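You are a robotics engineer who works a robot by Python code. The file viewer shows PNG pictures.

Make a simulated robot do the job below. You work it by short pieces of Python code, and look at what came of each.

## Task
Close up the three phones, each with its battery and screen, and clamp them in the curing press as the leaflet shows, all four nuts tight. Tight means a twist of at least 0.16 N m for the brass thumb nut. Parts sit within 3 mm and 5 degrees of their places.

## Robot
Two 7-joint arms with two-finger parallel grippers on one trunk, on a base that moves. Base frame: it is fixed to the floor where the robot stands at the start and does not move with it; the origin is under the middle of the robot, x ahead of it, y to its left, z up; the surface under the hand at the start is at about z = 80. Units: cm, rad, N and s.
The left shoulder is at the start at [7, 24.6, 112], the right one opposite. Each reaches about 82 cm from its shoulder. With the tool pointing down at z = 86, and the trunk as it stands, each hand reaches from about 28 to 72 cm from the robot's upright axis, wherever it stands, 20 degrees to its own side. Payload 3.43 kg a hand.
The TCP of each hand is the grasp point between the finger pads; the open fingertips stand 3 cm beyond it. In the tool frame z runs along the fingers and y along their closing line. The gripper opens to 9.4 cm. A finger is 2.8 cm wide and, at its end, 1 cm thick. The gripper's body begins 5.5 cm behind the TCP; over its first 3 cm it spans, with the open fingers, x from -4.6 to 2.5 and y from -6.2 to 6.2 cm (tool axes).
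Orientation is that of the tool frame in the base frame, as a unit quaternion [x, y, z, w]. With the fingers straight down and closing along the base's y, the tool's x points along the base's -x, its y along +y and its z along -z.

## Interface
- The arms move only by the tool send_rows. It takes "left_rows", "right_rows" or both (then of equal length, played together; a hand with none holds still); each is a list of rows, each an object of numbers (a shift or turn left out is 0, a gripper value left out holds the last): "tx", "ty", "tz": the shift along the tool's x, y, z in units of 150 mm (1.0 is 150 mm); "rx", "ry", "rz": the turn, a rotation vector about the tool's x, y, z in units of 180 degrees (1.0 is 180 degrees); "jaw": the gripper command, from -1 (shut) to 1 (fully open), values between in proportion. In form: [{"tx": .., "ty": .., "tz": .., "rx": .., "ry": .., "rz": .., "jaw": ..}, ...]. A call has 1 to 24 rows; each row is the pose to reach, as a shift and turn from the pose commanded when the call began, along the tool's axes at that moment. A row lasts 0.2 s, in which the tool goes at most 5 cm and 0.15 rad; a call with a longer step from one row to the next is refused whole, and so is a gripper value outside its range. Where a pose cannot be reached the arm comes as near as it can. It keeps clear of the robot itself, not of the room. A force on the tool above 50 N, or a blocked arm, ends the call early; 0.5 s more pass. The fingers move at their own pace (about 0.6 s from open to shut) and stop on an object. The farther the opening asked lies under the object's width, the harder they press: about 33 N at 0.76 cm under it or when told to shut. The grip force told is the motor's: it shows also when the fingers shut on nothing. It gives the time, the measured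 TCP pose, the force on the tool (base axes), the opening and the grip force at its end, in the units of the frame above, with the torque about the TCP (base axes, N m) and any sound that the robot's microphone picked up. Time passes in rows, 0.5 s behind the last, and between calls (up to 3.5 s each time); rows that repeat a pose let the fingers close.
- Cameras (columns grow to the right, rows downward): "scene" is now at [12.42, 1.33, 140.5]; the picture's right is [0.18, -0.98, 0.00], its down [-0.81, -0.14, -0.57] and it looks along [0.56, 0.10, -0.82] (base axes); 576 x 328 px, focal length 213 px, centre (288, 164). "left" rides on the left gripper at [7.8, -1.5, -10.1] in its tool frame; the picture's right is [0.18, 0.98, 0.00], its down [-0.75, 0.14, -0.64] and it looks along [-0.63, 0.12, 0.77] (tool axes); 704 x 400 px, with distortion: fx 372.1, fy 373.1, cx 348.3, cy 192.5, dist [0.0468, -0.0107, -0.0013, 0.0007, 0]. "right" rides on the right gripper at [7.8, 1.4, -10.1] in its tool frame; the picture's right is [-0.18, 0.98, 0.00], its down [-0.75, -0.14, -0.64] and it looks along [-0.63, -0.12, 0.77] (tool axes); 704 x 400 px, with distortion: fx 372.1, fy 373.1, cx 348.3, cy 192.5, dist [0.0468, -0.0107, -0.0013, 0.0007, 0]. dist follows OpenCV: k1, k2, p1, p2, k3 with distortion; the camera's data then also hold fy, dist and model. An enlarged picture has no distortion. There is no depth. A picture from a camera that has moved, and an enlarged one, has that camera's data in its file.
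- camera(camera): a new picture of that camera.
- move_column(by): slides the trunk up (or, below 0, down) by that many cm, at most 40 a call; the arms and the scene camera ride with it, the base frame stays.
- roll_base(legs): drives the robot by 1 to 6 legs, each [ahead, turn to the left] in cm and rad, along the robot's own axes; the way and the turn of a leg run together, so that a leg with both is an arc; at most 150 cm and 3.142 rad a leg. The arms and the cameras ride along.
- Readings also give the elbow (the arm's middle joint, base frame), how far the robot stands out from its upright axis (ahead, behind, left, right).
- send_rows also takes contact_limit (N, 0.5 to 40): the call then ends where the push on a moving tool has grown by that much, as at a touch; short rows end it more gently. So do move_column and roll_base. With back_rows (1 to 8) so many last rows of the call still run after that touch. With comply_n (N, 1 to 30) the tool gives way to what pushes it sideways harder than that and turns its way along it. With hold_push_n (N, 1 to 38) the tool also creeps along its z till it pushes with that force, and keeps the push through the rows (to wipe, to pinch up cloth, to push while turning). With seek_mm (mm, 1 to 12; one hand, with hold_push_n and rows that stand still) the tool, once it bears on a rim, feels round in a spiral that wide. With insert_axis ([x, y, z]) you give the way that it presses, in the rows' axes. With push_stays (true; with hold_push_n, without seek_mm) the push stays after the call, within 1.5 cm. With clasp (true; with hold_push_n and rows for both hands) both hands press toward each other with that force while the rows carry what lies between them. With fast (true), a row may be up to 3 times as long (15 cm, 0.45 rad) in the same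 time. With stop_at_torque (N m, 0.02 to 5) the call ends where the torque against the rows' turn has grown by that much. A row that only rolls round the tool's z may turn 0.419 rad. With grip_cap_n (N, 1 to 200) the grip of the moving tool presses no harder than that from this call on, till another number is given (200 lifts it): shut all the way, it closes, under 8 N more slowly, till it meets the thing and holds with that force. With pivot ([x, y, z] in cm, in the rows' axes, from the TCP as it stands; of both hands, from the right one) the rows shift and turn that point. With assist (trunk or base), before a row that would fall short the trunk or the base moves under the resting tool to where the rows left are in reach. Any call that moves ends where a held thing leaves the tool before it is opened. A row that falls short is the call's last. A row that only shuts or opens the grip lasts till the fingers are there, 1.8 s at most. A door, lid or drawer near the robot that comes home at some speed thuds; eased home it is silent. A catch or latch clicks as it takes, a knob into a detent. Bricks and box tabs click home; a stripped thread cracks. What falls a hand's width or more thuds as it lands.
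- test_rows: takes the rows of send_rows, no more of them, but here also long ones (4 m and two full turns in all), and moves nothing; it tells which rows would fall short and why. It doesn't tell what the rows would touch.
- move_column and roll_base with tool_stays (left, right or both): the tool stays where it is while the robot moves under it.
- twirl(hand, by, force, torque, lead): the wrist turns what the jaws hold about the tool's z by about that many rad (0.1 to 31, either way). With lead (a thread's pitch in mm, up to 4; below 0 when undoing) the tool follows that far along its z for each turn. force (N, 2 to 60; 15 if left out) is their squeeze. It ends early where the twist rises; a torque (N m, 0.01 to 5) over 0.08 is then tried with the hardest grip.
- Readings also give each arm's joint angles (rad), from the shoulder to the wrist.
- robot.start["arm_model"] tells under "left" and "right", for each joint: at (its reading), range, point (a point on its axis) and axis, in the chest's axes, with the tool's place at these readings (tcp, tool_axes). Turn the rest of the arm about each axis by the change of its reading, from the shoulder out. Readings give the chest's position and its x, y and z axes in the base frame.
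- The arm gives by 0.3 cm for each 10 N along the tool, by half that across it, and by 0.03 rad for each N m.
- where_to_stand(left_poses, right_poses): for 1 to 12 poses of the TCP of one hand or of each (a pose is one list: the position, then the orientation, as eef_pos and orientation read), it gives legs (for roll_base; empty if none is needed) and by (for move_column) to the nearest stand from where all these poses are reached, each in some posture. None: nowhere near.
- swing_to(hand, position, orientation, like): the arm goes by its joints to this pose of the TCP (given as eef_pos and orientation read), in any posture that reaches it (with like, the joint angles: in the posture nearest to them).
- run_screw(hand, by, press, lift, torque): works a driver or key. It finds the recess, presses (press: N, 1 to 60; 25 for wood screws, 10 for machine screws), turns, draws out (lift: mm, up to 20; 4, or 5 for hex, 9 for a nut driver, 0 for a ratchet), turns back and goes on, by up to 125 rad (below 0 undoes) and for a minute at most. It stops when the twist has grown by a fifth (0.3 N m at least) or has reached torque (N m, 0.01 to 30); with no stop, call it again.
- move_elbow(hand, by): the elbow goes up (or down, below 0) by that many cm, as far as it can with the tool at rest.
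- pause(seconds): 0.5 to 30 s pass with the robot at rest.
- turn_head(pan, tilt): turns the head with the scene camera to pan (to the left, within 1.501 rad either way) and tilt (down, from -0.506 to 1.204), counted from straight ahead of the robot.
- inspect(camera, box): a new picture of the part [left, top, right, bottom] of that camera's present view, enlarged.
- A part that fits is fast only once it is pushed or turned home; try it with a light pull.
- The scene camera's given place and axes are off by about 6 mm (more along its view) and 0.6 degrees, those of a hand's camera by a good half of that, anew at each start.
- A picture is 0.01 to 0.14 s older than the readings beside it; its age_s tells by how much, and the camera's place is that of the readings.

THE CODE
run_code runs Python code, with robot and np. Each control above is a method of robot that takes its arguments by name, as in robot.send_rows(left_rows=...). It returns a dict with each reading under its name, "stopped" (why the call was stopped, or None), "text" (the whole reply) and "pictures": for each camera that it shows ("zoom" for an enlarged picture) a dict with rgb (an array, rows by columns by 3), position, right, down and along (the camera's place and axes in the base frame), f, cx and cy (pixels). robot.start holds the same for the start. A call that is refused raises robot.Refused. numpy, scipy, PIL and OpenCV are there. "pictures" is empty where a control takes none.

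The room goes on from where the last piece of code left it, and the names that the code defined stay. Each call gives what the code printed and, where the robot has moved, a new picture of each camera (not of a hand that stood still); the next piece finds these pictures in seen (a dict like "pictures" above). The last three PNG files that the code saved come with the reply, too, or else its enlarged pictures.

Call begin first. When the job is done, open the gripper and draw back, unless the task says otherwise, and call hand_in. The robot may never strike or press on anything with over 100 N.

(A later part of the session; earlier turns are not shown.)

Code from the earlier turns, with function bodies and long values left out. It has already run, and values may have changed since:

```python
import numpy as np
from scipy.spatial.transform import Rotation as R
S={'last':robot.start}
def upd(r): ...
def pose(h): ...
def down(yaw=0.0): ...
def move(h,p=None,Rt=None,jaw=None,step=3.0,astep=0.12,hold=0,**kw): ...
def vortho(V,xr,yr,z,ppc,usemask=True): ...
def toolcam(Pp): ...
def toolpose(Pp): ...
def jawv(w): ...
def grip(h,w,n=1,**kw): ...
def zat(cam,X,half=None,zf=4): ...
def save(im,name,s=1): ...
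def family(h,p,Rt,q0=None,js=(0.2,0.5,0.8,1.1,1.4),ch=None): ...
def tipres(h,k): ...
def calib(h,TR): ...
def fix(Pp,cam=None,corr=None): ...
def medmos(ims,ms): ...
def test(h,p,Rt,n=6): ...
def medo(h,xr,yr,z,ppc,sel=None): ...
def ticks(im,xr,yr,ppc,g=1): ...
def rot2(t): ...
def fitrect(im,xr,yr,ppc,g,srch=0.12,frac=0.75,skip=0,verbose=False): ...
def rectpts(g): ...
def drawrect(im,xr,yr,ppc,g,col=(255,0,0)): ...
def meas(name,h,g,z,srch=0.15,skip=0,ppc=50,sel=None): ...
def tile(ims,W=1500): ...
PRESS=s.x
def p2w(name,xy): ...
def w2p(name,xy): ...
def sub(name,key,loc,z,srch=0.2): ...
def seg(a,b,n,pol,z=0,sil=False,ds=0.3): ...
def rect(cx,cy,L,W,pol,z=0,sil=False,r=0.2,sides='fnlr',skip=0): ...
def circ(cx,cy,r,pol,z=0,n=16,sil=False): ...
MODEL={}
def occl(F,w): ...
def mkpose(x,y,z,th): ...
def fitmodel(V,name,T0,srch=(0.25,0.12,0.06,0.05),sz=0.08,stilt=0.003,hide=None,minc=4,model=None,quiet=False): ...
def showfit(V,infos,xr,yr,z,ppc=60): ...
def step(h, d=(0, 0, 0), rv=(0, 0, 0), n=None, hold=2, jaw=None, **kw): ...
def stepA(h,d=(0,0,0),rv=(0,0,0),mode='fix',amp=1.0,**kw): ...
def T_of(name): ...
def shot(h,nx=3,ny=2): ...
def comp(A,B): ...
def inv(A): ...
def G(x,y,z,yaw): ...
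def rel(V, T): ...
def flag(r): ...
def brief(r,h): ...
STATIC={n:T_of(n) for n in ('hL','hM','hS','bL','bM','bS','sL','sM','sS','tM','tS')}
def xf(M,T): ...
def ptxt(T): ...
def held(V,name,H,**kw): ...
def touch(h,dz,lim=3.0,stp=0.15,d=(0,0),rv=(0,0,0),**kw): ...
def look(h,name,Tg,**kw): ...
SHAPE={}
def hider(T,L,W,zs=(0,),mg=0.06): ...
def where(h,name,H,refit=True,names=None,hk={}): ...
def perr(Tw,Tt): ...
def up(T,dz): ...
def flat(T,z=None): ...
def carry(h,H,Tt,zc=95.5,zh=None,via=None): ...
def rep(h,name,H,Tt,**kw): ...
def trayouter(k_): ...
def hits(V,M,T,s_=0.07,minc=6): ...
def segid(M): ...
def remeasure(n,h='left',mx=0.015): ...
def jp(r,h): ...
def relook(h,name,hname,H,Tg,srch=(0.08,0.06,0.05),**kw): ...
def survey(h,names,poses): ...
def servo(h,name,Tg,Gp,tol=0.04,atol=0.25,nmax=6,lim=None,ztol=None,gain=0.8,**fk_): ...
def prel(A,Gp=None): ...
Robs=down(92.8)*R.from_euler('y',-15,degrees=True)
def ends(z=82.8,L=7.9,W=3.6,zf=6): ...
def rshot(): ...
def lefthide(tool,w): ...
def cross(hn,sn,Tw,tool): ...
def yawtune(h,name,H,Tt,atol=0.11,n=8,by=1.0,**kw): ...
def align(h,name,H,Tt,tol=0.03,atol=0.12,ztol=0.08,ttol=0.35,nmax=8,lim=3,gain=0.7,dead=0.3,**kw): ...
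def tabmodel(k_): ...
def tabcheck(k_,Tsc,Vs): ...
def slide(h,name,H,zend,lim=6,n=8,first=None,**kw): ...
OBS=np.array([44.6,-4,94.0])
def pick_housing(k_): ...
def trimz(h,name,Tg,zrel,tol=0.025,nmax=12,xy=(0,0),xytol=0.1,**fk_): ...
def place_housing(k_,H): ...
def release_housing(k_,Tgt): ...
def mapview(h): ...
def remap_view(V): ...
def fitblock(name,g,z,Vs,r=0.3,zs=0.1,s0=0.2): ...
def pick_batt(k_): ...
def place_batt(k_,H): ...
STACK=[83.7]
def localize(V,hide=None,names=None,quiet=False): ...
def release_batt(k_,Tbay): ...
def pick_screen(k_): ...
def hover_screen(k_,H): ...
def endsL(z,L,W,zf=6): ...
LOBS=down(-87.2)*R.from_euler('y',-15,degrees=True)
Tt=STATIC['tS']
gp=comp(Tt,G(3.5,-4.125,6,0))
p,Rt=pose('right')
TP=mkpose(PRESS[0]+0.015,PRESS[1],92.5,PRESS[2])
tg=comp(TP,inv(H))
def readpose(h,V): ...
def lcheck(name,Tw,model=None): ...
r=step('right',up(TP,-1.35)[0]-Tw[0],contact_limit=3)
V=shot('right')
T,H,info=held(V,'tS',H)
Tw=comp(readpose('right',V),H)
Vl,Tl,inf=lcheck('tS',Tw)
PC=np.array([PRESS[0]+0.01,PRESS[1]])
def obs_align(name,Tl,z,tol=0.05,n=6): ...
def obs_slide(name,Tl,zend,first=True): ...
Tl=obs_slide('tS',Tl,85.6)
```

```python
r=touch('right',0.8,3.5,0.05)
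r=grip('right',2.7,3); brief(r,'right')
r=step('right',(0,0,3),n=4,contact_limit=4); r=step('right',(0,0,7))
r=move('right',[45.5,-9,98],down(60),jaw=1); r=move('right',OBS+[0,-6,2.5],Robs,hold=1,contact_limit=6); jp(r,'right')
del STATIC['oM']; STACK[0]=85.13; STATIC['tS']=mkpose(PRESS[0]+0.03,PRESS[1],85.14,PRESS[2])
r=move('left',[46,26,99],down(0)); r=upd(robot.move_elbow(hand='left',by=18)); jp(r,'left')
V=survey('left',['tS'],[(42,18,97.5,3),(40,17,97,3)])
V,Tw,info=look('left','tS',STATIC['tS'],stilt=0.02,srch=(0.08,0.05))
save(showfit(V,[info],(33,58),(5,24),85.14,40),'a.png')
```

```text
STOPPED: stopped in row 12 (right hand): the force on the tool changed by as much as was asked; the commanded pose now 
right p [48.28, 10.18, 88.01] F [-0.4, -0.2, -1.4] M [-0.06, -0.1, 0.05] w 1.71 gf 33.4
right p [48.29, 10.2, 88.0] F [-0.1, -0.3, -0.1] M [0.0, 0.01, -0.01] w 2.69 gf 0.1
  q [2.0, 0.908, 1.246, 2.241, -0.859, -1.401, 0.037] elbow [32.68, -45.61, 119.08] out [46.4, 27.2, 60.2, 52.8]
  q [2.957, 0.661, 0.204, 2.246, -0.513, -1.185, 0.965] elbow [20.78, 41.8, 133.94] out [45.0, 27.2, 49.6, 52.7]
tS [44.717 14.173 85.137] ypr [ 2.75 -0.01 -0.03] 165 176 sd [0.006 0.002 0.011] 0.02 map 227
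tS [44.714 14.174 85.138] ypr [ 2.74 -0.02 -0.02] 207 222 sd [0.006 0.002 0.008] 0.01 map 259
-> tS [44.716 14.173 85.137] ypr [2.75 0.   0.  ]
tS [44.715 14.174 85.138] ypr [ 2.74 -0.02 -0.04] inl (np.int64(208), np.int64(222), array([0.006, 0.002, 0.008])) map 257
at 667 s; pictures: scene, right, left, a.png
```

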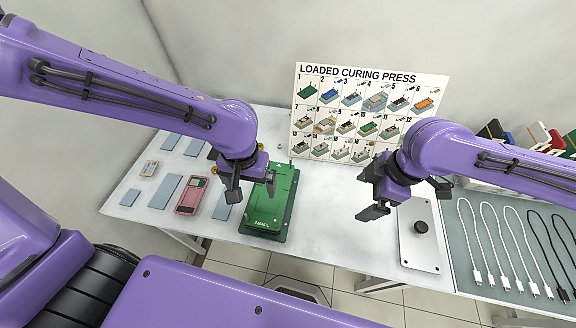

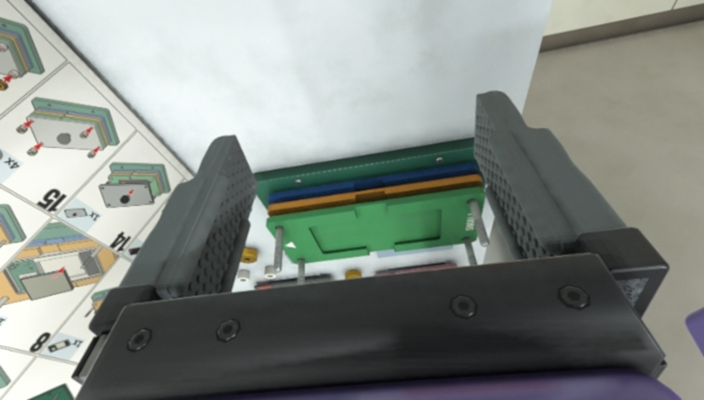

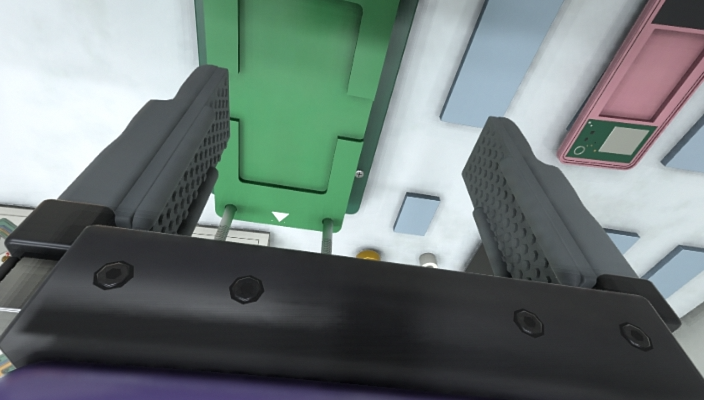

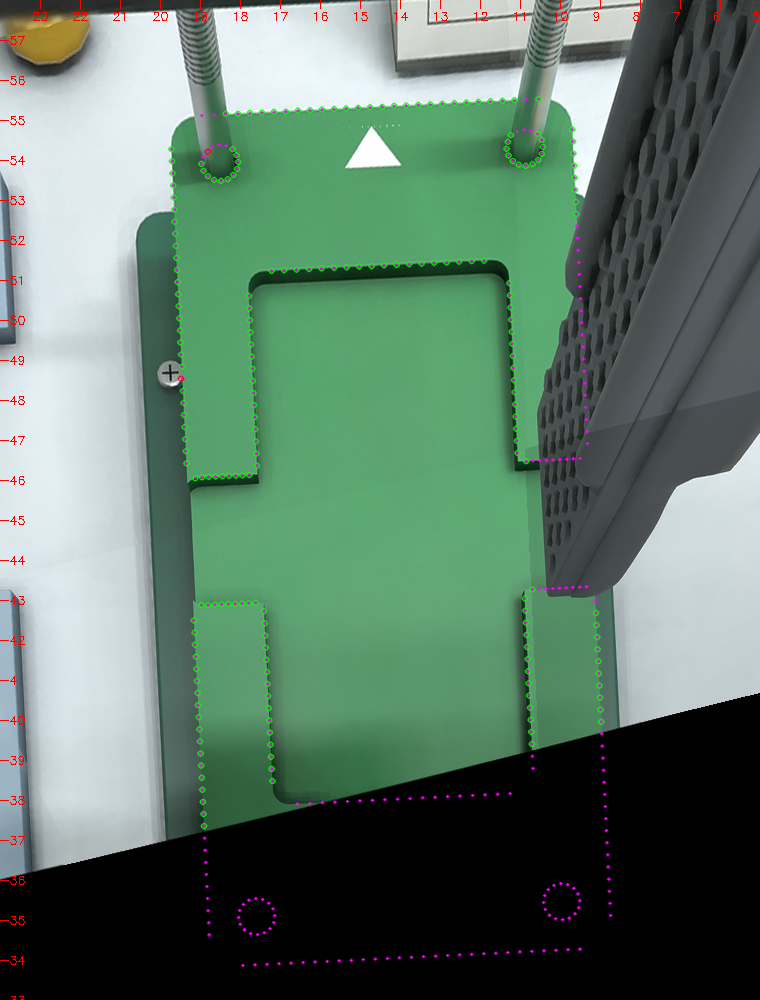

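```python
H=pick_housing('S')
w=S['last']['left_gripper_width']; assert 6.1<w<6.5, w
H,Tgt=place_housing('S',H)
```

```text
q [2.59, 2.086, 0.51, 2.349, -1.136, -2.267, 1.386] elbow [9.14, 50.56, 99.66] out [44.1, 27.2, 58.3, 52.8]
  err [-0.015 -0.041 -1.984] [-0.25 -0.3   0.35] inl 141 / 142
  err [-0.043 -0.17  -0.096] [ 0.17  0.27 -0.13] inl 153 / 158
  err [-0.113  0.048  0.005] [-0.34  0.14 -0.09] inl 153 / 160
  err [-0.009  0.032  0.028] [ 0.37 -0.27 -0.11] inl 161 / 165
  err [ 0.003  0.065 -0.063] [-0.31  0.17 -0.1 ] inl 159 / 163
   [-0.012 -0.064  3.964]   [-0.131  0.068  2.682]   [-0.006 -0.023  2.774]
left p [39.67, 38.19, 83.96] F [0.4, -0.3, 0.1] M [-0.02, -0.01, 0.01] w 6.34 gf 19.9
hS c [39.722 38.303 81.134] ypr [ 6.01 -0.12 -0.11] n 167 / 170 inl 167 med 0.004 sd [0.005 0.003 0.011] 0.04
pos [-0.004 -0.026 2.767] rot [0.29 -0.10 -0.03]
left p [39.64, 38.22, 85.86] F [0.6, -0.9, -0.6] M [0.01, -0.01, 0.01] w 6.34 gf 19.9
pos [-0.005 -0.027 2.768] rot [0.31 -0.10 -0.03]
[2.334, 0.742, 0.895, 2.238, -0.791, -1.391, 1.667] [31.41, 42.68, 125.96]
  off [ 0.037 -0.146  0.238] [-0.25  0.05 -0.31] map 65
  H pos [-0.007 -0.021 2.762] rot [0.26 -0.15 -0.07]
left p [44.88, 14.08, 89.7] F [-0.7, 0.8, -0.4] M [0.04, -0.02, -0.03] w 6.34 gf 20.0
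  off [ 0.121 -0.011  1.024] [-0.38  0.06 -0.43] map 77
  off [-0.027  0.059 -0.009] [0.1  0.27 0.18] map 77
  off [-0.024  0.065  0.002] [0.11 0.27 0.16] map 75
  off [ 0.107 -0.02  -0.031] [0.1  0.29 0.15] map 61
  off [ 0.003 -0.049  0.018] [0.19 0.24 0.12] map 37
  off [0.008 0.07  0.012] [0.08 0.27 0.14] map 75
  off [ 0.041 -0.04   0.083] [0.12 0.28 0.15] map 75
  off [-0.041 -0.049  0.054] [0.09 0.28 0.15] map 76
  off [-0.019  0.027 -0.004] [0.1  0.27 0.15] map 73
  off [-0.026  0.033 -0.011] [0.09 0.29 0.14] map 76
  off [-0.013  0.029 -0.04 ] [0.09 0.28 0.14] map 76
  off [ 0.018 -0.066  0.03 ] [0.09 0.29 0.14] map 73
  off [ 0.015  0.031 -0.004] [0.09 0.27 0.15] map 75
  H pos [-0.007 -0.023 2.763] rot [0.27 -0.14 -0.05]
STOPPED: stopped in row 17 (left hand): the force on the tool changed by as much as was asked; the commanded pose now l
left p [44.67, 14.15, 88.03] F [-0.3, 1.2, 0.7] M [0.0, -0.04, 0.01] w 6.34 gf 19.6
  off [-0.005  0.001 -0.007] [-0.13 -0.08  0.08] | H pos [-0.006 -0.026 2.763] rot [0.29 -0.13 -0.04] | map 64
at 704 s; pictures: scene, left, a.png
```

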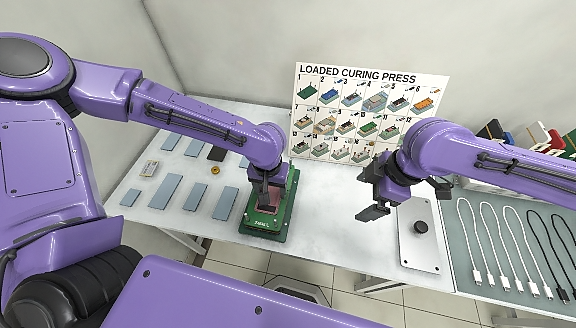

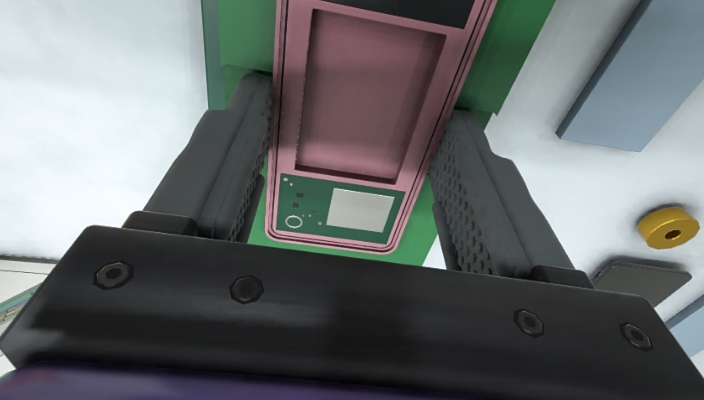

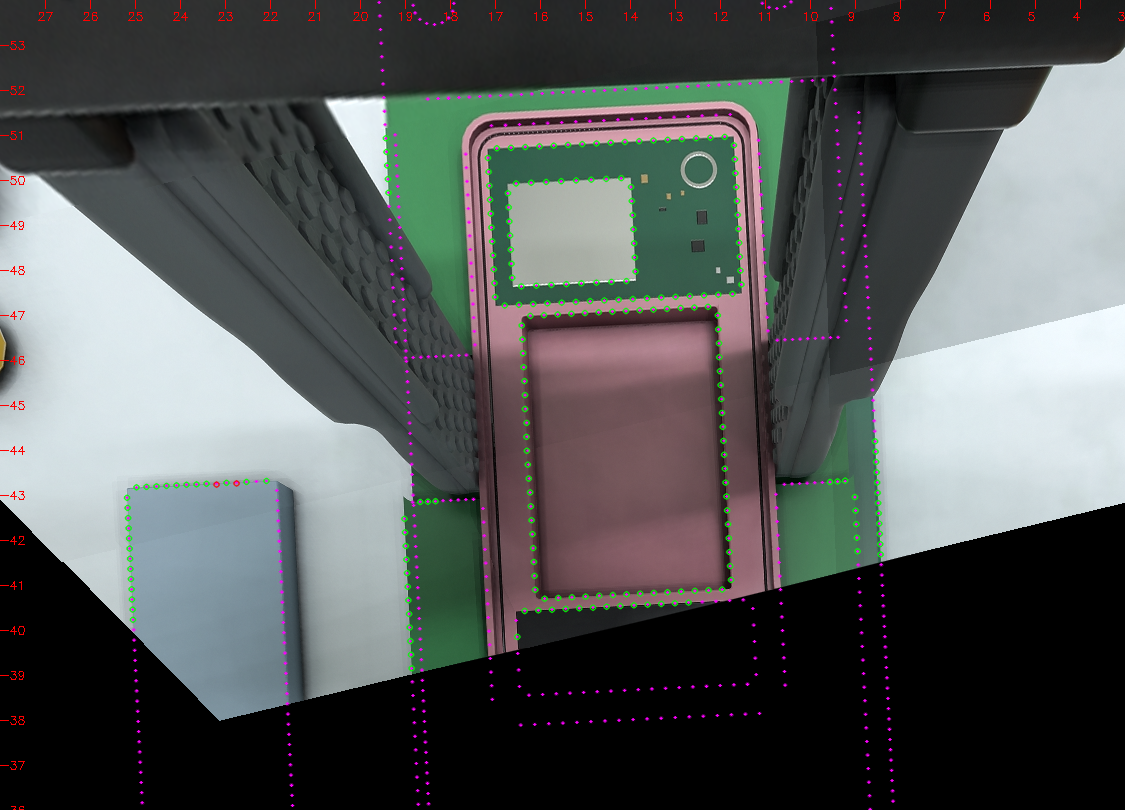

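```python
release_housing('S',Tgt)
V=survey('left',['hS','oS'],[(42,17,97.5,3),(40,16.5,97,3)]); print(perr(STATIC['hS'],STATIC['oS']))
r=move('left',[49,34,97],down(40)); jp(r,'left'); r=upd(robot.move_elbow(hand='left',by=15)); flag(r); jp(r,'left')
H=pick_batt('S')
```

```text
left p [44.68, 14.15, 88.01] F [0.5, 0.3, -0.7] M [-0.01, 0.03, -0.01] w 7.14 gf 0.1
hS [44.727 14.157 85.319] ypr [ 2.97 -0.01 -0.02] 162 168 sd [0.006 0.002 0.013] 0.03 map 94
oS [44.738 14.168 85.149] ypr [ 2.79 -0.05 -0.03] 116 127 sd [0.007 0.004 0.014] 0.03 map 94
hS [44.7   14.155 85.309] ypr [ 2.96  0.01 -0.03] 186 198 sd [0.006 0.002 0.012] 0.03 map 96
oS [44.706 14.167 85.146] ypr [ 2.8  -0.04 -0.04] 145 153 sd [0.006 0.003 0.009] 0.02 map 96
-> hS [44.713 14.156 85.314] ypr [2.96 0.   0.  ]
-> oS [44.722 14.167 85.148] ypr [2.8 0.  0. ]
(array([-0.00926516, -0.01101299,  0.16638784]), array([0.        , 0.        , 0.16547715]))
  q [2.655, 1.262, 0.515, 2.089, -0.798, -1.737, 1.878] elbow [21.15, 51.53, 119.18] out [47.9, 27.2, 59.4, 52.8]
  q [2.92, 0.614, -0.021, 2.089, -0.475, -1.091, 1.332] elbow [21.98, 41.35, 134.27] out [48.2, 27.2, 48.6, 52.8]
  q [2.585, 0.555, -0.637, 1.716, 0.12, -0.771, 1.183] elbow [28.55, 41.52, 130.44] out [44.1, 27.2, 63.3, 52.7]
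  err [-0.074 -0.361 -2.308] [-0.09 -0.33  0.04] inl 43 / 43
  err [0.085 0.078 0.054] [-0.34  0.13 -0.08] inl 38 / 43
   [-0.096 -0.063  3.746]   [ 0.104 -0.028  2.801]   [ 0.101 -0.028  2.814]   [ 0.017 -0.041  2.807]
left p [44.73, 57.23, 83.81] F [0.5, -0.6, 1.6] M [0.0, 0.03, -0.01] w 6.03 gf 9.8
bS c [44.745 57.285 81.063] ypr [9.77 0.01 0.  ] n 38 / 43 inl 38 med 0.0 sd [0.005 0.015 0.015] 0.15
pos [-0.012 -0.050 2.859] rot [0.31 -0.28 -0.21]
left p [44.76, 57.18, 85.35] F [-0.1, -0.2, -0.7] M [0.0, -0.01, -0.01] w 6.03 gf 10.0
pos [-0.024 -0.036 2.861] rot [0.30 -0.48 -0.09]
at 728 s; pictures: scene, left, a.png
```

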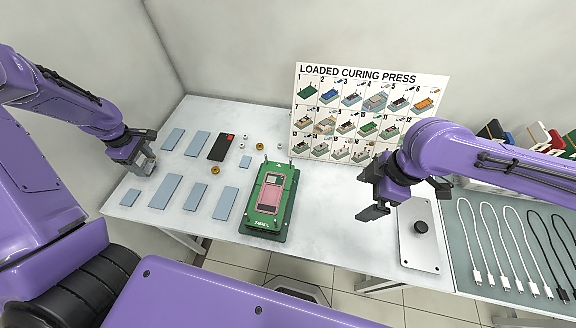

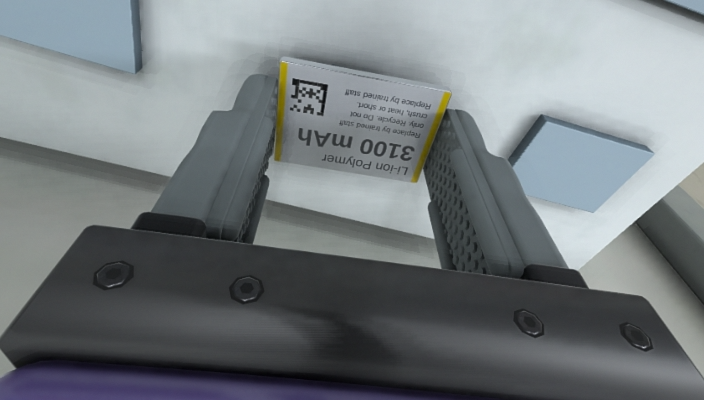

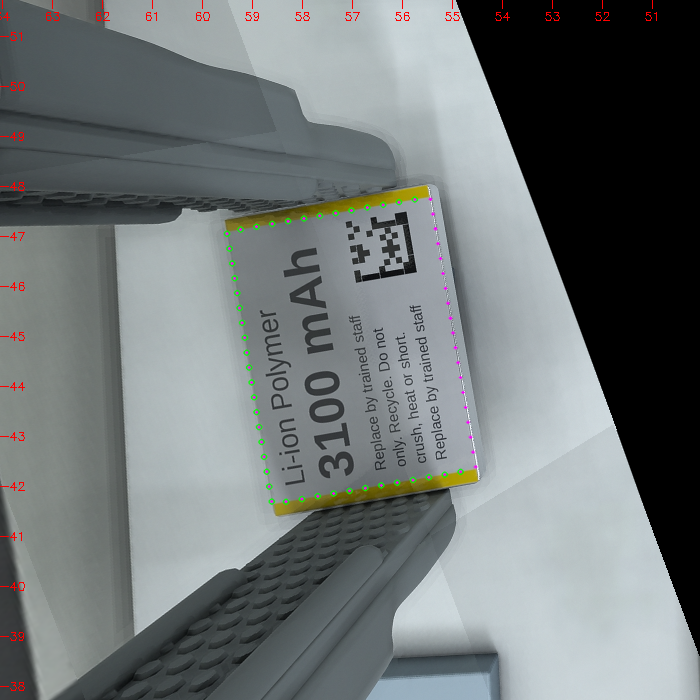

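```python
p,Rt=pose('left'); r=move('left',[p[0],p[1]-2,95.5],Rt,step=2); r=move('left',[46,28,95.5],down(85),step=2); jp(r,'left')
H,Tbay=place_batt('S',H)
```

```text
q [2.904, -0.014, -0.119, 2.251, 0.272, -0.764, 1.504] elbow [23.52, 24.42, 139.22] out [44.5, 27.2, 32.9, 52.8]
[2.964, -0.162, 0.316, 2.278, 0.335, -0.747, 2.044] [21.92, 19.27, 139.45]
  off [-0.093  0.084  1.033] [ 0.   -0.1   0.13] map 214
  off [ 0.039 -0.05  -0.007] [ 0.01 -0.07  0.13] map 214
  H pos [-0.021 -0.038 2.855] rot [-0.09 -0.59 89.71]
left p [44.0, 13.95, 90.22] F [0.1, 0.0, -0.5] M [0.0, 0.02, -0.04] w 6.03 gf 10.0
  off [0.07  0.027 1.412] [ 0.15 -0.04  0.14] map 179
  off [-0.093 -0.022  0.083] [ 0.15 -0.07  0.06] map 176
  off [ 0.078  0.003 -0.067] [ 0.13 -0.08  0.11] map 171
  off [-0.031 -0.029  0.014] [ 0.13 -0.09  0.1 ] map 172
  off [ 0.072  0.094 -0.005] [ 0.13 -0.09  0.12] map 178
  off [-0.027  0.052 -0.024] [ 0.13 -0.09  0.1 ] map 176
  off [ 0.005 -0.059  0.046] [ 0.1 -0.1  0.1] map 140
  off [ 0.013 -0.043  0.019] [ 0.1  -0.1   0.09] map 170
  off [ 0.014 -0.044  0.02 ] [ 0.1  -0.11  0.09] map 170
  off [ 0.023  0.036 -0.015] [ 0.13 -0.11  0.09] map 174
  off [ 0.026  0.032 -0.018] [ 0.13 -0.11  0.09] map 175
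  off [ 0.026  0.03  -0.017] [ 0.13 -0.11  0.09] map 175
  H pos [-0.017 -0.046 2.856] rot [-0.02 -0.56 89.74]
STOPPED: stopped in row 13 (left hand): the force on the tool changed by as much as was asked; the commanded pose now l
left p [43.99, 14.04, 88.55] F [-0.6, -0.8, -0.1] M [0.01, 0.04, 0.01] w 6.03 gf 9.7
  off [ 0.001 -0.004  0.248] [0.13 0.02 0.07] | H pos [-0.017 -0.046 2.856] rot [-0.02 -0.56 89.74] | map 48
grip depth 0.22442860320562552
at 751 s; pictures: scene, left, a.png
```

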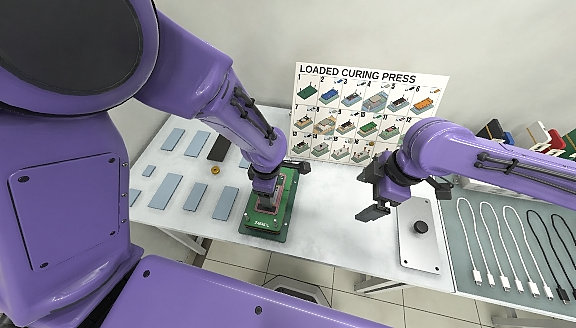

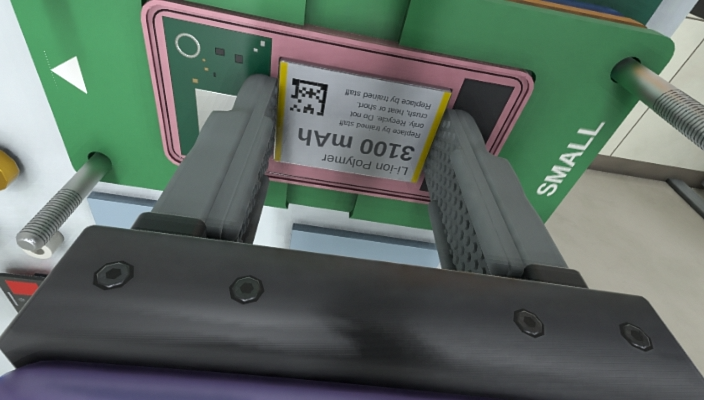

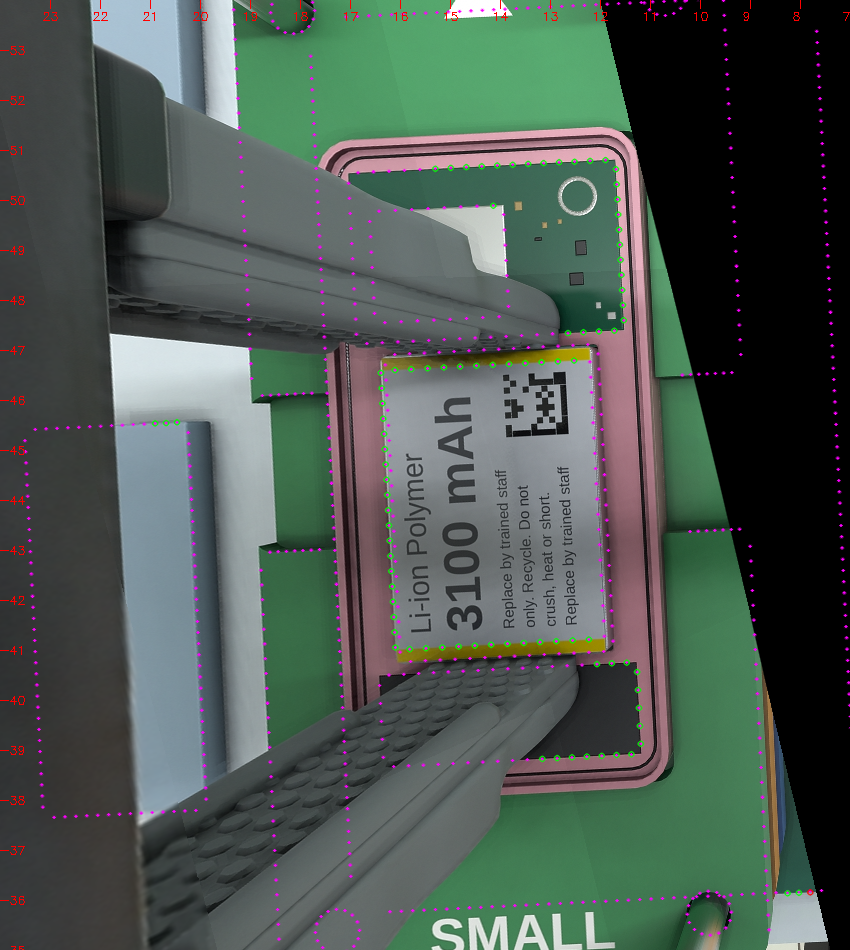

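```python
STACK[0]=84.8
release_batt('S',Tbay)
import shutil; shutil.copy('a.png','b.png')
r=move('left',[44,14,97.5],pose('left')[1])
V=survey('left',['hS','oS'],[(42,17,97.5,3),(40,16.5,97,3)]); print(perr(STATIC['hS'],STATIC['oS']))
r=move('left',[49,26,97],down(3))
H=pick_screen('S')
```

```text
left p [44.0, 14.04, 88.55] F [0.9, 0.2, -0.3] M [-0.03, 0.01, 0.0] w 6.73 gf 0.0
hS [44.712 14.154 85.311] ypr [ 3.05  0.05 -0.05] inl (176, 176, array([0.002, 0.004, 0.007])) map 316
bS [43.953 14.147 85.259] ypr [ 3.15  0.16 -0.04] inl (43, 43, array([0.004, 0.022, 0.021])) map 305
battery in bay [array([ 0.042,  0.033, -0.053]), array([0.019, 0.105, 0.095])]
hS [44.724 14.107 85.298] ypr [2.7  0.   0.02] 85 160 sd [0.008 0.002 0.016] 0.04 map 97
oS [44.626 14.153 85.147] ypr [ 2.7  -0.01 -0.02] 113 127 sd [0.007 0.004 0.014] 0.03 map 97
hS [44.675 14.106 85.299] ypr [2.69 0.   0.  ] 100 196 sd [0.007 0.002 0.014] 0.03 map 96
oS [44.584 14.151 85.145] ypr [ 2.7  -0.04 -0.02] 134 149 sd [0.006 0.003 0.009] 0.02 map 96
-> hS [44.699 14.107 85.298] ypr [2.69 0.   0.  ]
-> oS [44.605 14.152 85.146] ypr [2.7 0.  0. ]
(array([ 0.09213363, -0.04931621,  0.15197178]), array([ 0.        ,  0.        , -0.00583894]))
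  q [2.489, 0.698, 0.349, 1.649, -0.504, -1.318, 0.775] elbow [29.92, 42.24, 128.07] out [58.8, 27.2, 50.1, 52.8]
  q [2.32, 0.764, 0.314, 1.607, -0.661, -1.131, 0.667] elbow [31.43, 44.05, 124.34] out [58.4, 27.2, 51.5, 52.8]
  err [ 0.148 -0.063 -2.916] [-0.31  0.16 -0.15] inl 101 / 102
  err [-0.029 -0.017 -0.007] [ 0.09  0.25 -0.14] inl 105 / 105
   [0.029 0.016 4.008]   [ 0.026 -0.052  2.963]   [ 0.029 -0.051  2.967]   [ 0.045 -0.125  2.827]   [ 0.039 -0.027  2.911]
left p [59.64, 37.83, 83.77] F [-0.3, 0.3, 1.2] M [-0.01, -0.02, 0.0] w 5.96 gf 13.0
sS c [59.545 37.878 80.907] ypr [ 2.81 -0.04 -0.06] n 80 / 81 inl 80 med 0.003 sd [0.015 0.003 0.011] 0.04
pos [0.041 -0.000 2.874] rot [-0.05 -0.24 -0.06]
left p [59.59, 37.86, 84.88] F [-0.1, 0.1, 0.5] M [-0.02, 0.01, -0.03] w 5.96 gf 12.5
pos [0.057 -0.003 2.863] rot [0.02 -0.21 -0.06]
at 777 s; pictures: scene, left, b.png, a.png
```

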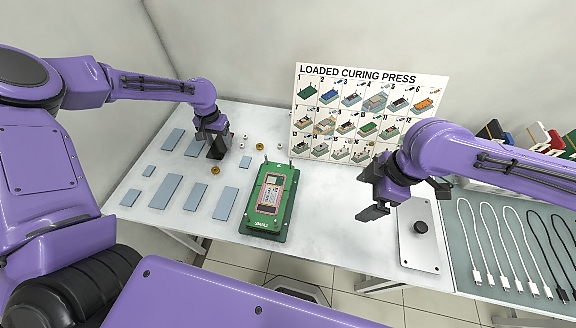

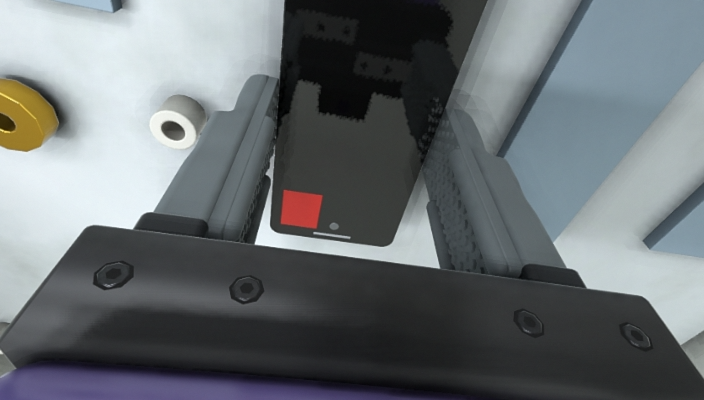

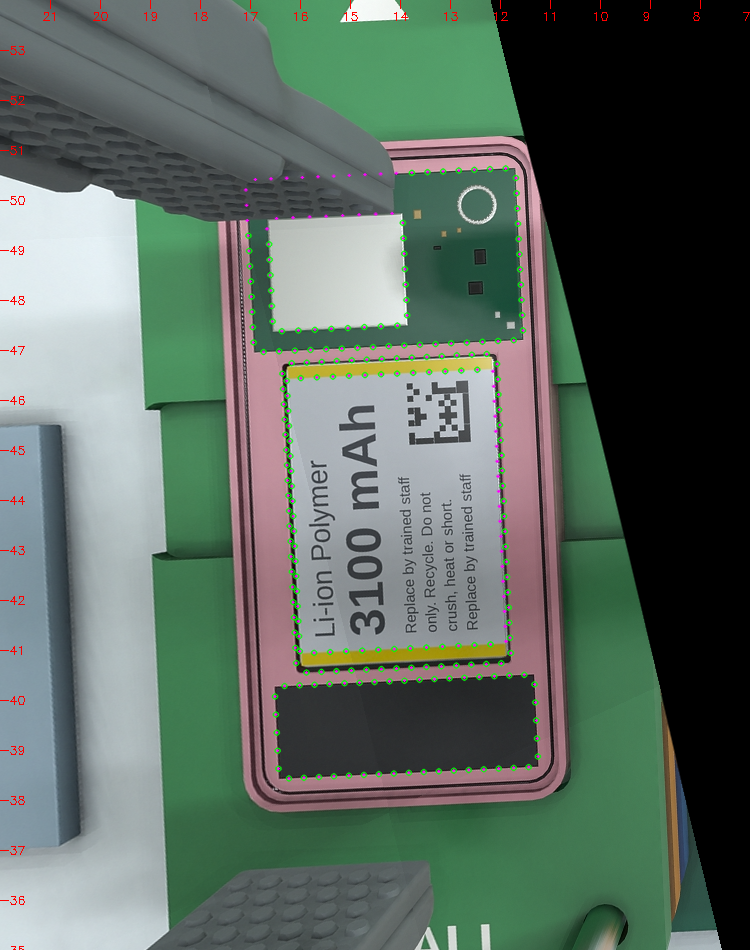

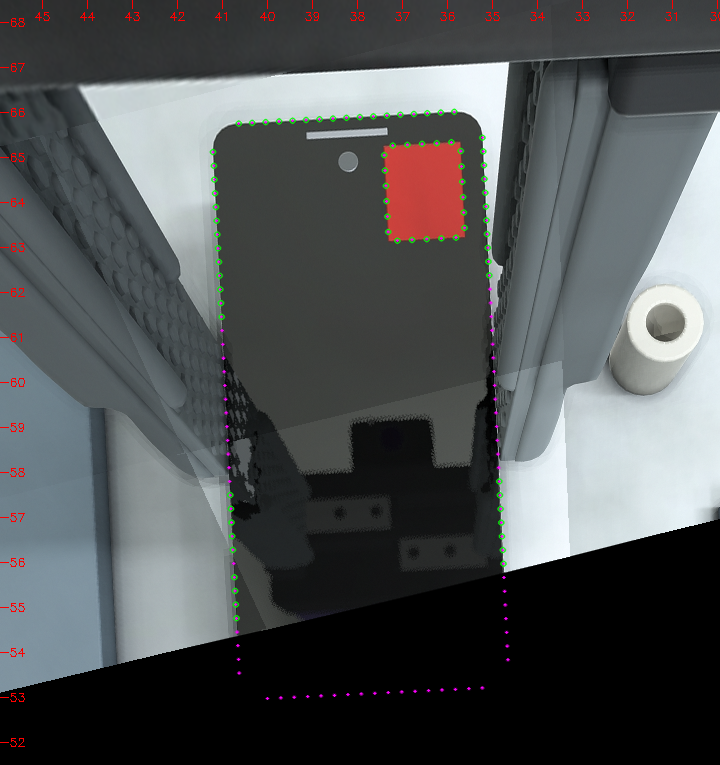

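```python
tool,Tm,i0=localize(V,quiet=True,names=['base','kM'])
To,io_=fitmodel(V,'oS',comp(Tm,STATIC['oS']),srch=(0.1,0.06,0.05),sz=0.02,stilt=0.002)
Th_,ih=fitmodel(V,'hS',comp(To,mkpose(-0.01,-0.03,0.16,0.05)),srch=(0.08,0.06,0.05),sz=0.02,stilt=0.002)
E=comp(inv(To),Th_); print(ptxt(E))
STATIC['oS']=mkpose(44.6,14.152,85.146,2.7); STATIC['hS']=flat(comp(STATIC['oS'],E)); print(ptxt(STATIC['hS']))
V,tool,Tw,Tsc=hover_screen('S',H)
r=move('right',[45.0,-3,94.7],Robs,hold=2,contact_limit=6)
V,tool,Tw,H=where('left','sS',H,refit=False)
ZOBS=85.8
Vr,inf=cross('hS','sS',Tw,tool); print('left says',ptxt(Tw),ptxt(STATIC['hS']),[a.round(3) for a in perr(Tw,STATIC['hS'])])
save(showfit(Vr,inf,(33,57),(7,22),85.3,45),'a.png')
```

```text
oS c [44.63  14.178 85.128] ypr [ 2.69 -0.08  0.04] n 135 / 149 inl 134 med 0.0 sd [0.006 0.003 0.009] 0.02
hS c [44.584 14.127 85.282] ypr [ 2.69 -0.07  0.04] n 192 / 193 inl 192 med 0.0 sd [0.005 0.002 0.011] 0.03
[-0.047 -0.049  0.154] ypr [-0.    0.01 -0.  ]
[44.555 14.101 85.3  ] ypr [2.7 0.  0. ]
  q [2.663, 0.415, 0.55, 2.246, -0.565, -0.983, 1.311] elbow [28.84, 34.94, 134.28] out [44.1, 27.2, 42.3, 52.7]
  off [0.075 0.154 0.198] [0.09 0.1  0.08] map 55
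  off [-0.006  0.077  0.169] [0.23 0.24 0.06] map 53
  H pos [0.057 -0.003 2.863] rot [0.02 -0.21 -0.06]
left p [44.61, 14.21, 90.37] F [0.3, -0.5, 0.1] M [0.02, -0.01, -0.01] w 5.96 gf 13.3
  off [0.037 0.224 0.72 ] [-0.    0.09  0.1 ] map 104
  off [-0.011 -0.044 -0.   ] [0.07 0.16 0.13] map 76
  H pos [0.057 -0.003 2.863] rot [0.02 -0.21 -0.06]
pos [0.034 -0.006 2.889] rot [0.05 -0.21 -0.07]
hS c [44.573 14.054 85.394] ypr [2.64 0.03 0.06] n 39 / 47 inl 39 med 0.001 sd [0.005 0.014 0.008] 0.09
sS c [44.54  13.968 86.916] ypr [2.83 0.3  0.22] n 81 / 81 inl 80 med 0.002 sd [0.003 0.015 0.007] 0.1
housing [44.55  14.11  85.301] ypr [ 2.75  0.   -0.  ] screen [44.516 14.026 86.823] ypr [2.94 0.27 0.15] rel [array([-0.038, -0.083,  1.522]), array([0.154, 0.267, 0.191])]
left says [44.532 14.066 86.794] ypr [2.82 0.17 0.06] [44.555 14.101 85.3  ] ypr [2.7 0.  0. ] [array([-0.025, -0.034,  1.494]), array([0.062, 0.168, 0.121])]
at 791 s; pictures: scene, right, left, a.png
```

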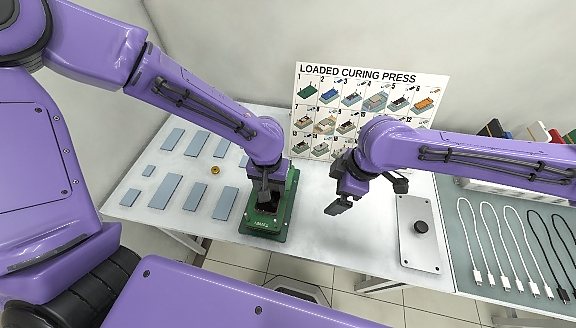

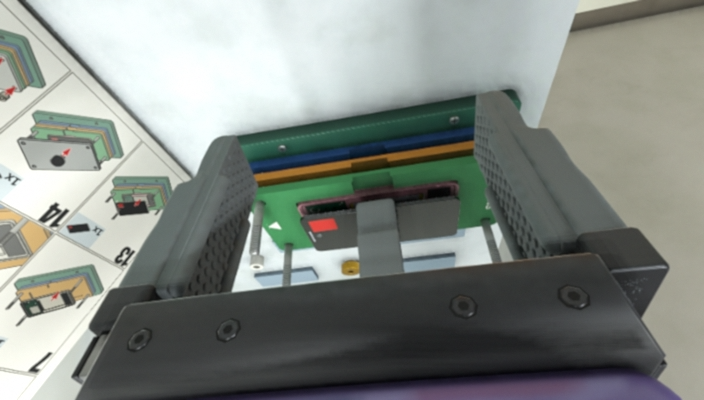

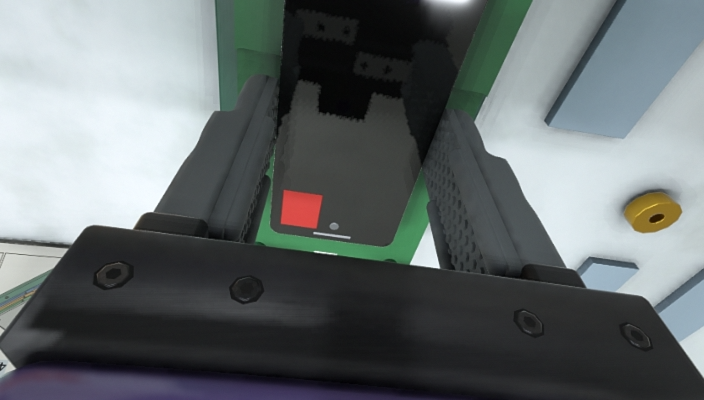

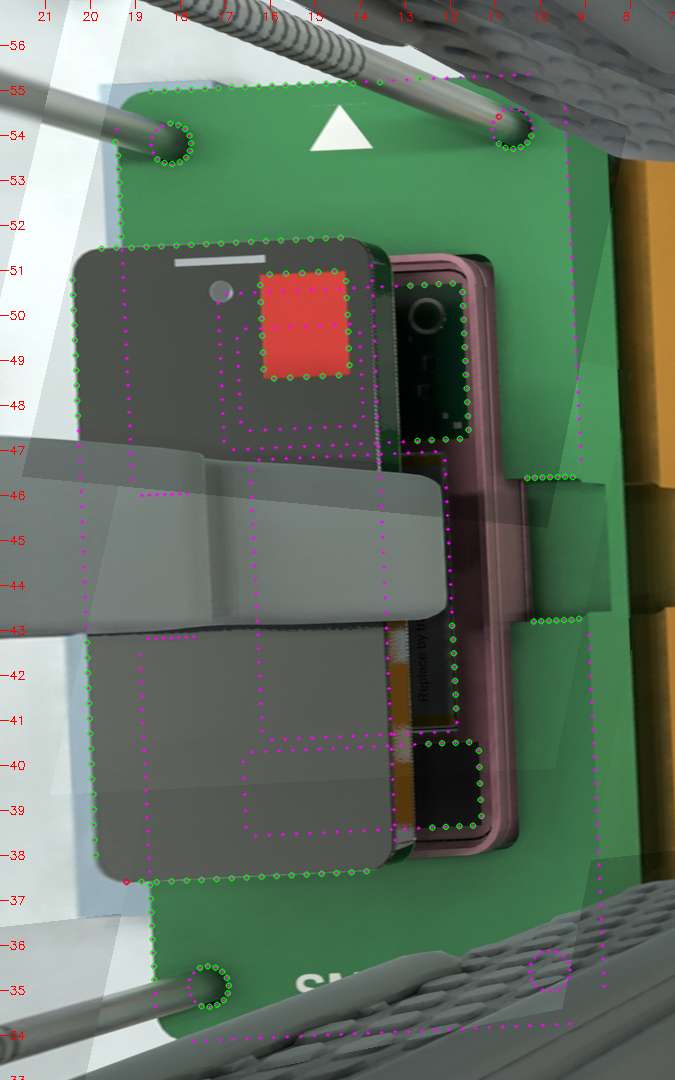

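```python
V,tool,Tw,H=align('left','sS',H,up(Tsc,0.3),tol=0.022,atol=0.28,ztol=0.08,ttol=0.35,nmax=16,refit=False)
r=touch('left',0.45,2.0,0.03)
V,tool,Tw,H=rep('left','sS',H,Tsc,refit=False)
save(ends(85.55,6.4,3.0),'a.png')
```

```text
off [-0.024 -0.034  0.914] [0.06 0.16 0.12] map 76
  off [-0.021 -0.043  0.007] [0.06 0.14 0.16] map 74
  off [-0.022 -0.044  0.016] [0.07 0.14 0.13] map 70
  off [-0.022  0.057 -0.015] [0.06 0.16 0.15] map 72
  off [ 0.032 -0.075 -0.045] [0.08 0.14 0.12] map 68
  off [-0.09   0.028  0.029] [0.05 0.16 0.15] map 71
  off [-0.034  0.002 -0.022] [0.07 0.14 0.14] map 71
  off [-0.036  0.004 -0.02 ] [0.07 0.15 0.14] map 71
  off [ 0.103 -0.085 -0.043] [0.08 0.17 0.12] map 68
  off [-0.043  0.112  0.033] [0.06 0.16 0.15] map 71
  off [ 0.032 -0.011 -0.016] [0.08 0.18 0.12] map 73
  off [ 0.047 -0.012 -0.033] [0.07 0.18 0.13] map 73
  off [-0.047 -0.034  0.053] [0.07 0.09 0.12] map 81
  off [ 0.013 -0.028 -0.005] [0.07 0.12 0.14] map 77
  off [ 0.007 -0.026 -0.003] [0.07 0.11 0.14] map 77
  off [0.    0.077 0.074] [0.06 0.17 0.14] map 75
  off [ 0.027  0.07  -0.048] [0.07 0.18 0.14] map 72
  H pos [0.057 -0.003 2.863] rot [0.02 -0.21 -0.06]
STOPPED: stopped in row 13 (left hand): the force on the tool changed by as much as was asked; the commanded pose now l
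left p [44.56, 13.94, 88.67] F [0.4, 0.8, 0.2] M [-0.04, -0.03, 0.01] w 5.93 gf 12.8
  off [ 0.002 -0.025  0.083] [-0.    0.16  0.1 ] | H pos [0.057 -0.003 2.863] rot [0.02 -0.21 -0.06] | map 67
at 807 s; pictures: scene, left, a.png
```

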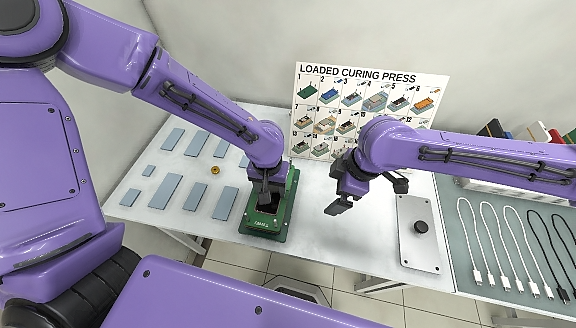

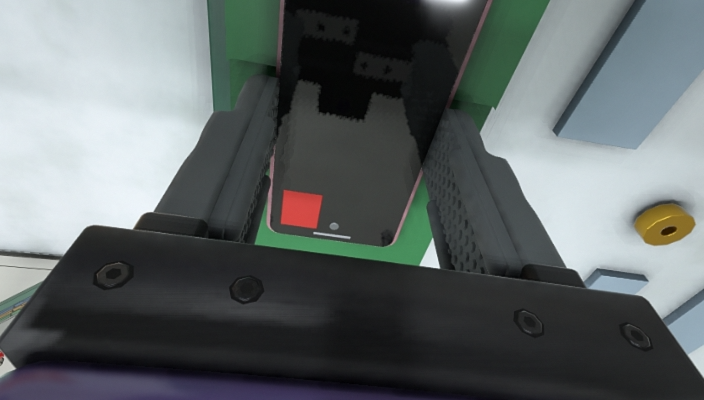

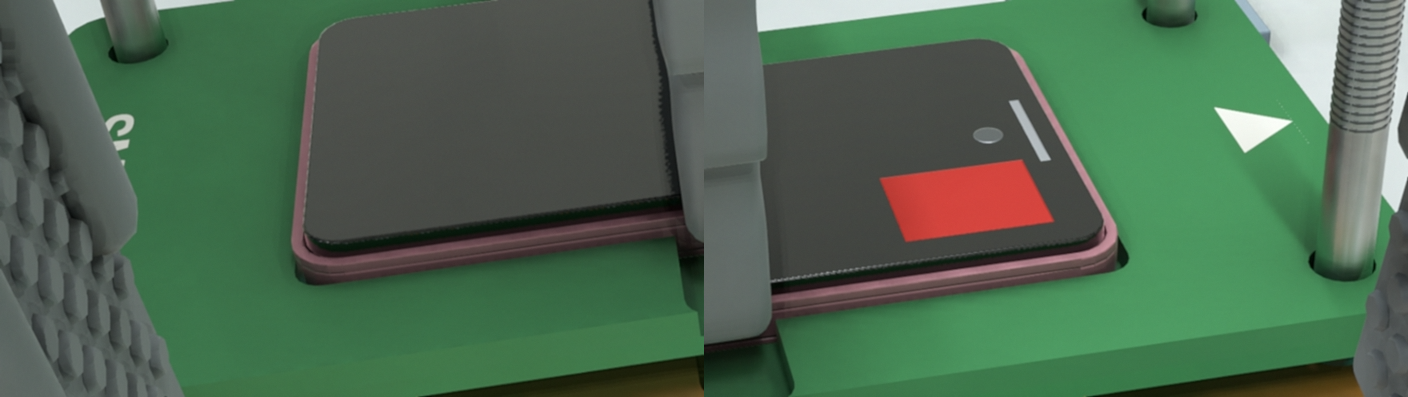

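```python
r=grip('left',6.7,3); brief(r,'left')
r=step('left',(0,0,2.5),n=5,contact_limit=4)
r=move('left',[42,16,97],down(PRESS[2]),jaw=1,hold=2)
ThS=STATIC.pop('hS'); V=shot('left'); Vr=rshot(); tabcheck('S',Tsc,[V,Vr])
a=ends(85.55,6.4,3.0)
r=move('left',[45,24,98],down(-40)); r=move('left',[44.5,28,94],LOBS,hold=2,contact_limit=6); jp(r,'left')
save(np.vstack([a,endsL(85.55,6.4,3.0)]),'a.png')
```

```text
left p [44.64, 14.01, 88.52] F [0.3, 0.7, 0.0] M [0.01, -0.02, -0.03] w 6.76 gf 0.0
tab off its seat by [-0.009 -0.022  0.025]
  q [2.632, 1.515, 0.51, 2.288, -0.864, -1.614, -0.325] elbow [17.58, 53.29, 112.91] out [44.4, 27.2, 60.4, 46.9]
at 815 s; pictures: scene, left, a.png
```

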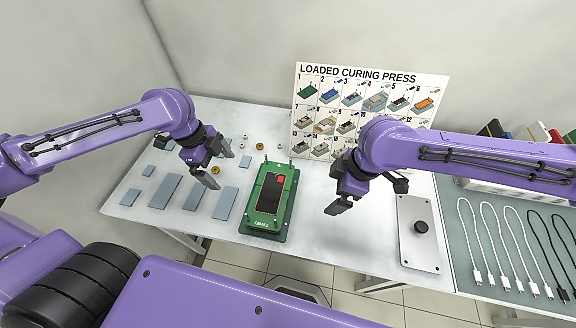

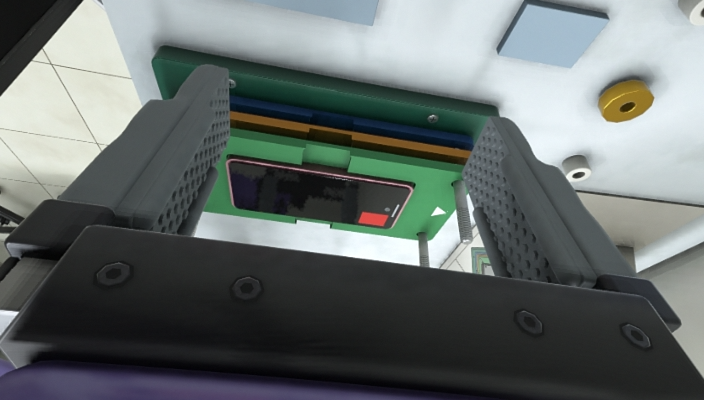

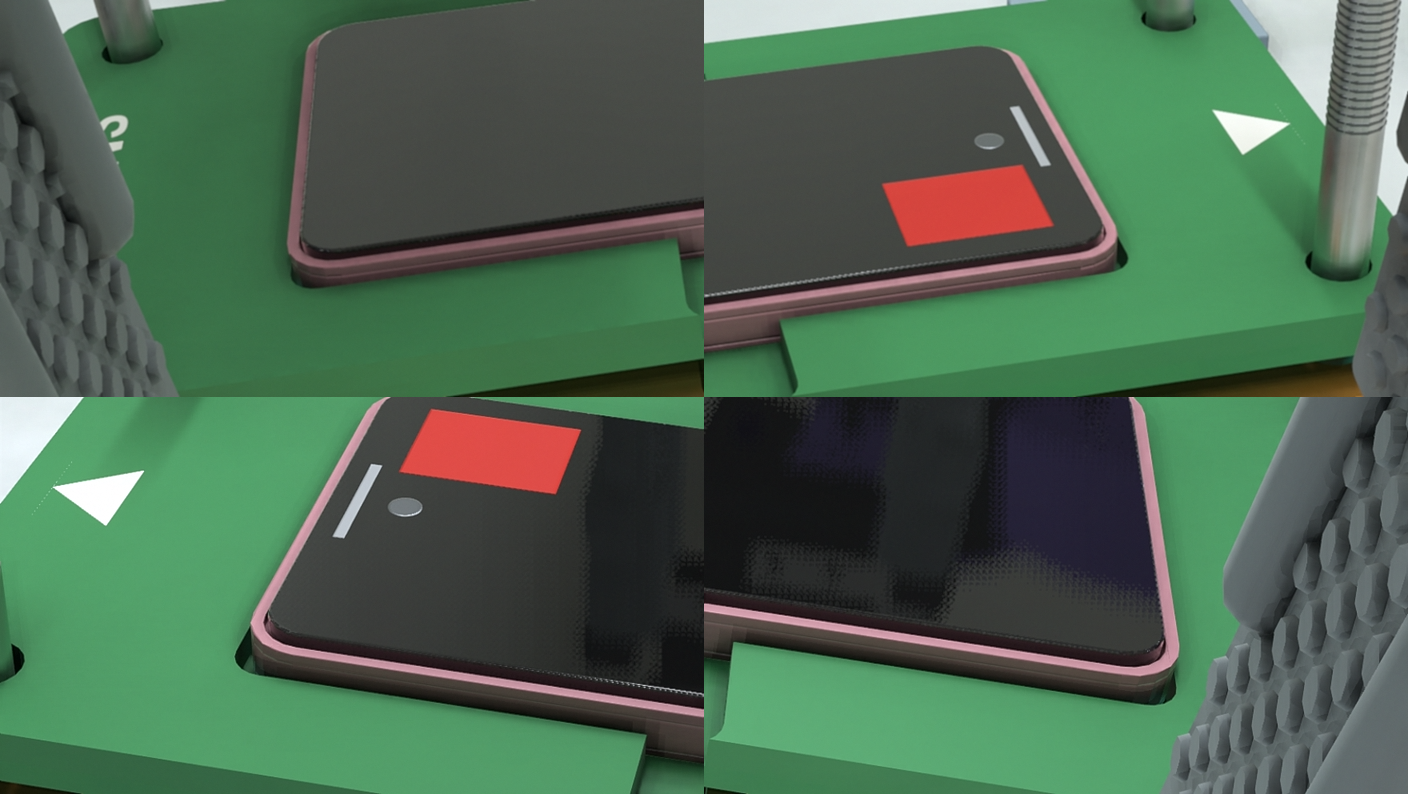

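```python
r=move('left',[45,33,101],LOBS)
PV=[]
r=move('right',[45,-14,100],down(70))
r=move('right',[46,-33,97],down(92),hold=2); jp(r,'right'); PV.append(shot('right')); z1=zat('right',[46,-27.8,82.5],zf=3)
r=move('right',[42,-27.5,97],down(2),hold=2); jp(r,'right'); PV.append(shot('right')); z2=zat('right',[46,-27.8,82.5],zf=3)
M=rect(0,0,21.2,10,0,sil=True,r=0.9,z=-0.02)
for sx in (-1,1):
    for sy in (-1,1): M+=circ(9.4*sx,3.8*sy,0.45,1)
MODEL['pl']=np.array(M); SHAPE['pl']=(21.2,10,(0,-1.1))
xr,yr=(32,62),(-36,-19)
save(np.hstack([ticks(vortho(v,xr,yr,80.98,30)[0],xr,yr,30,2) for v in PV]),'a.png')
save(np.hstack([z1['rgb'][::-1,::-1],z2['rgb'][::-1,::-1]]),'b.png')
```

```text
q [2.265, 1.466, 1.0, 2.217, -0.785, -1.998, -0.211] elbow [19.36, -53.24, 113.77] out [45.2, 27.2, 60.3, 60.1]
  q [2.407, 1.41, 0.866, 2.393, -0.78, -1.904, 1.513] elbow [20.09, -52.53, 115.49] out [44.5, 27.2, 60.3, 59.9]
at 823 s; pictures: scene, right, left, a.png, b.png
```

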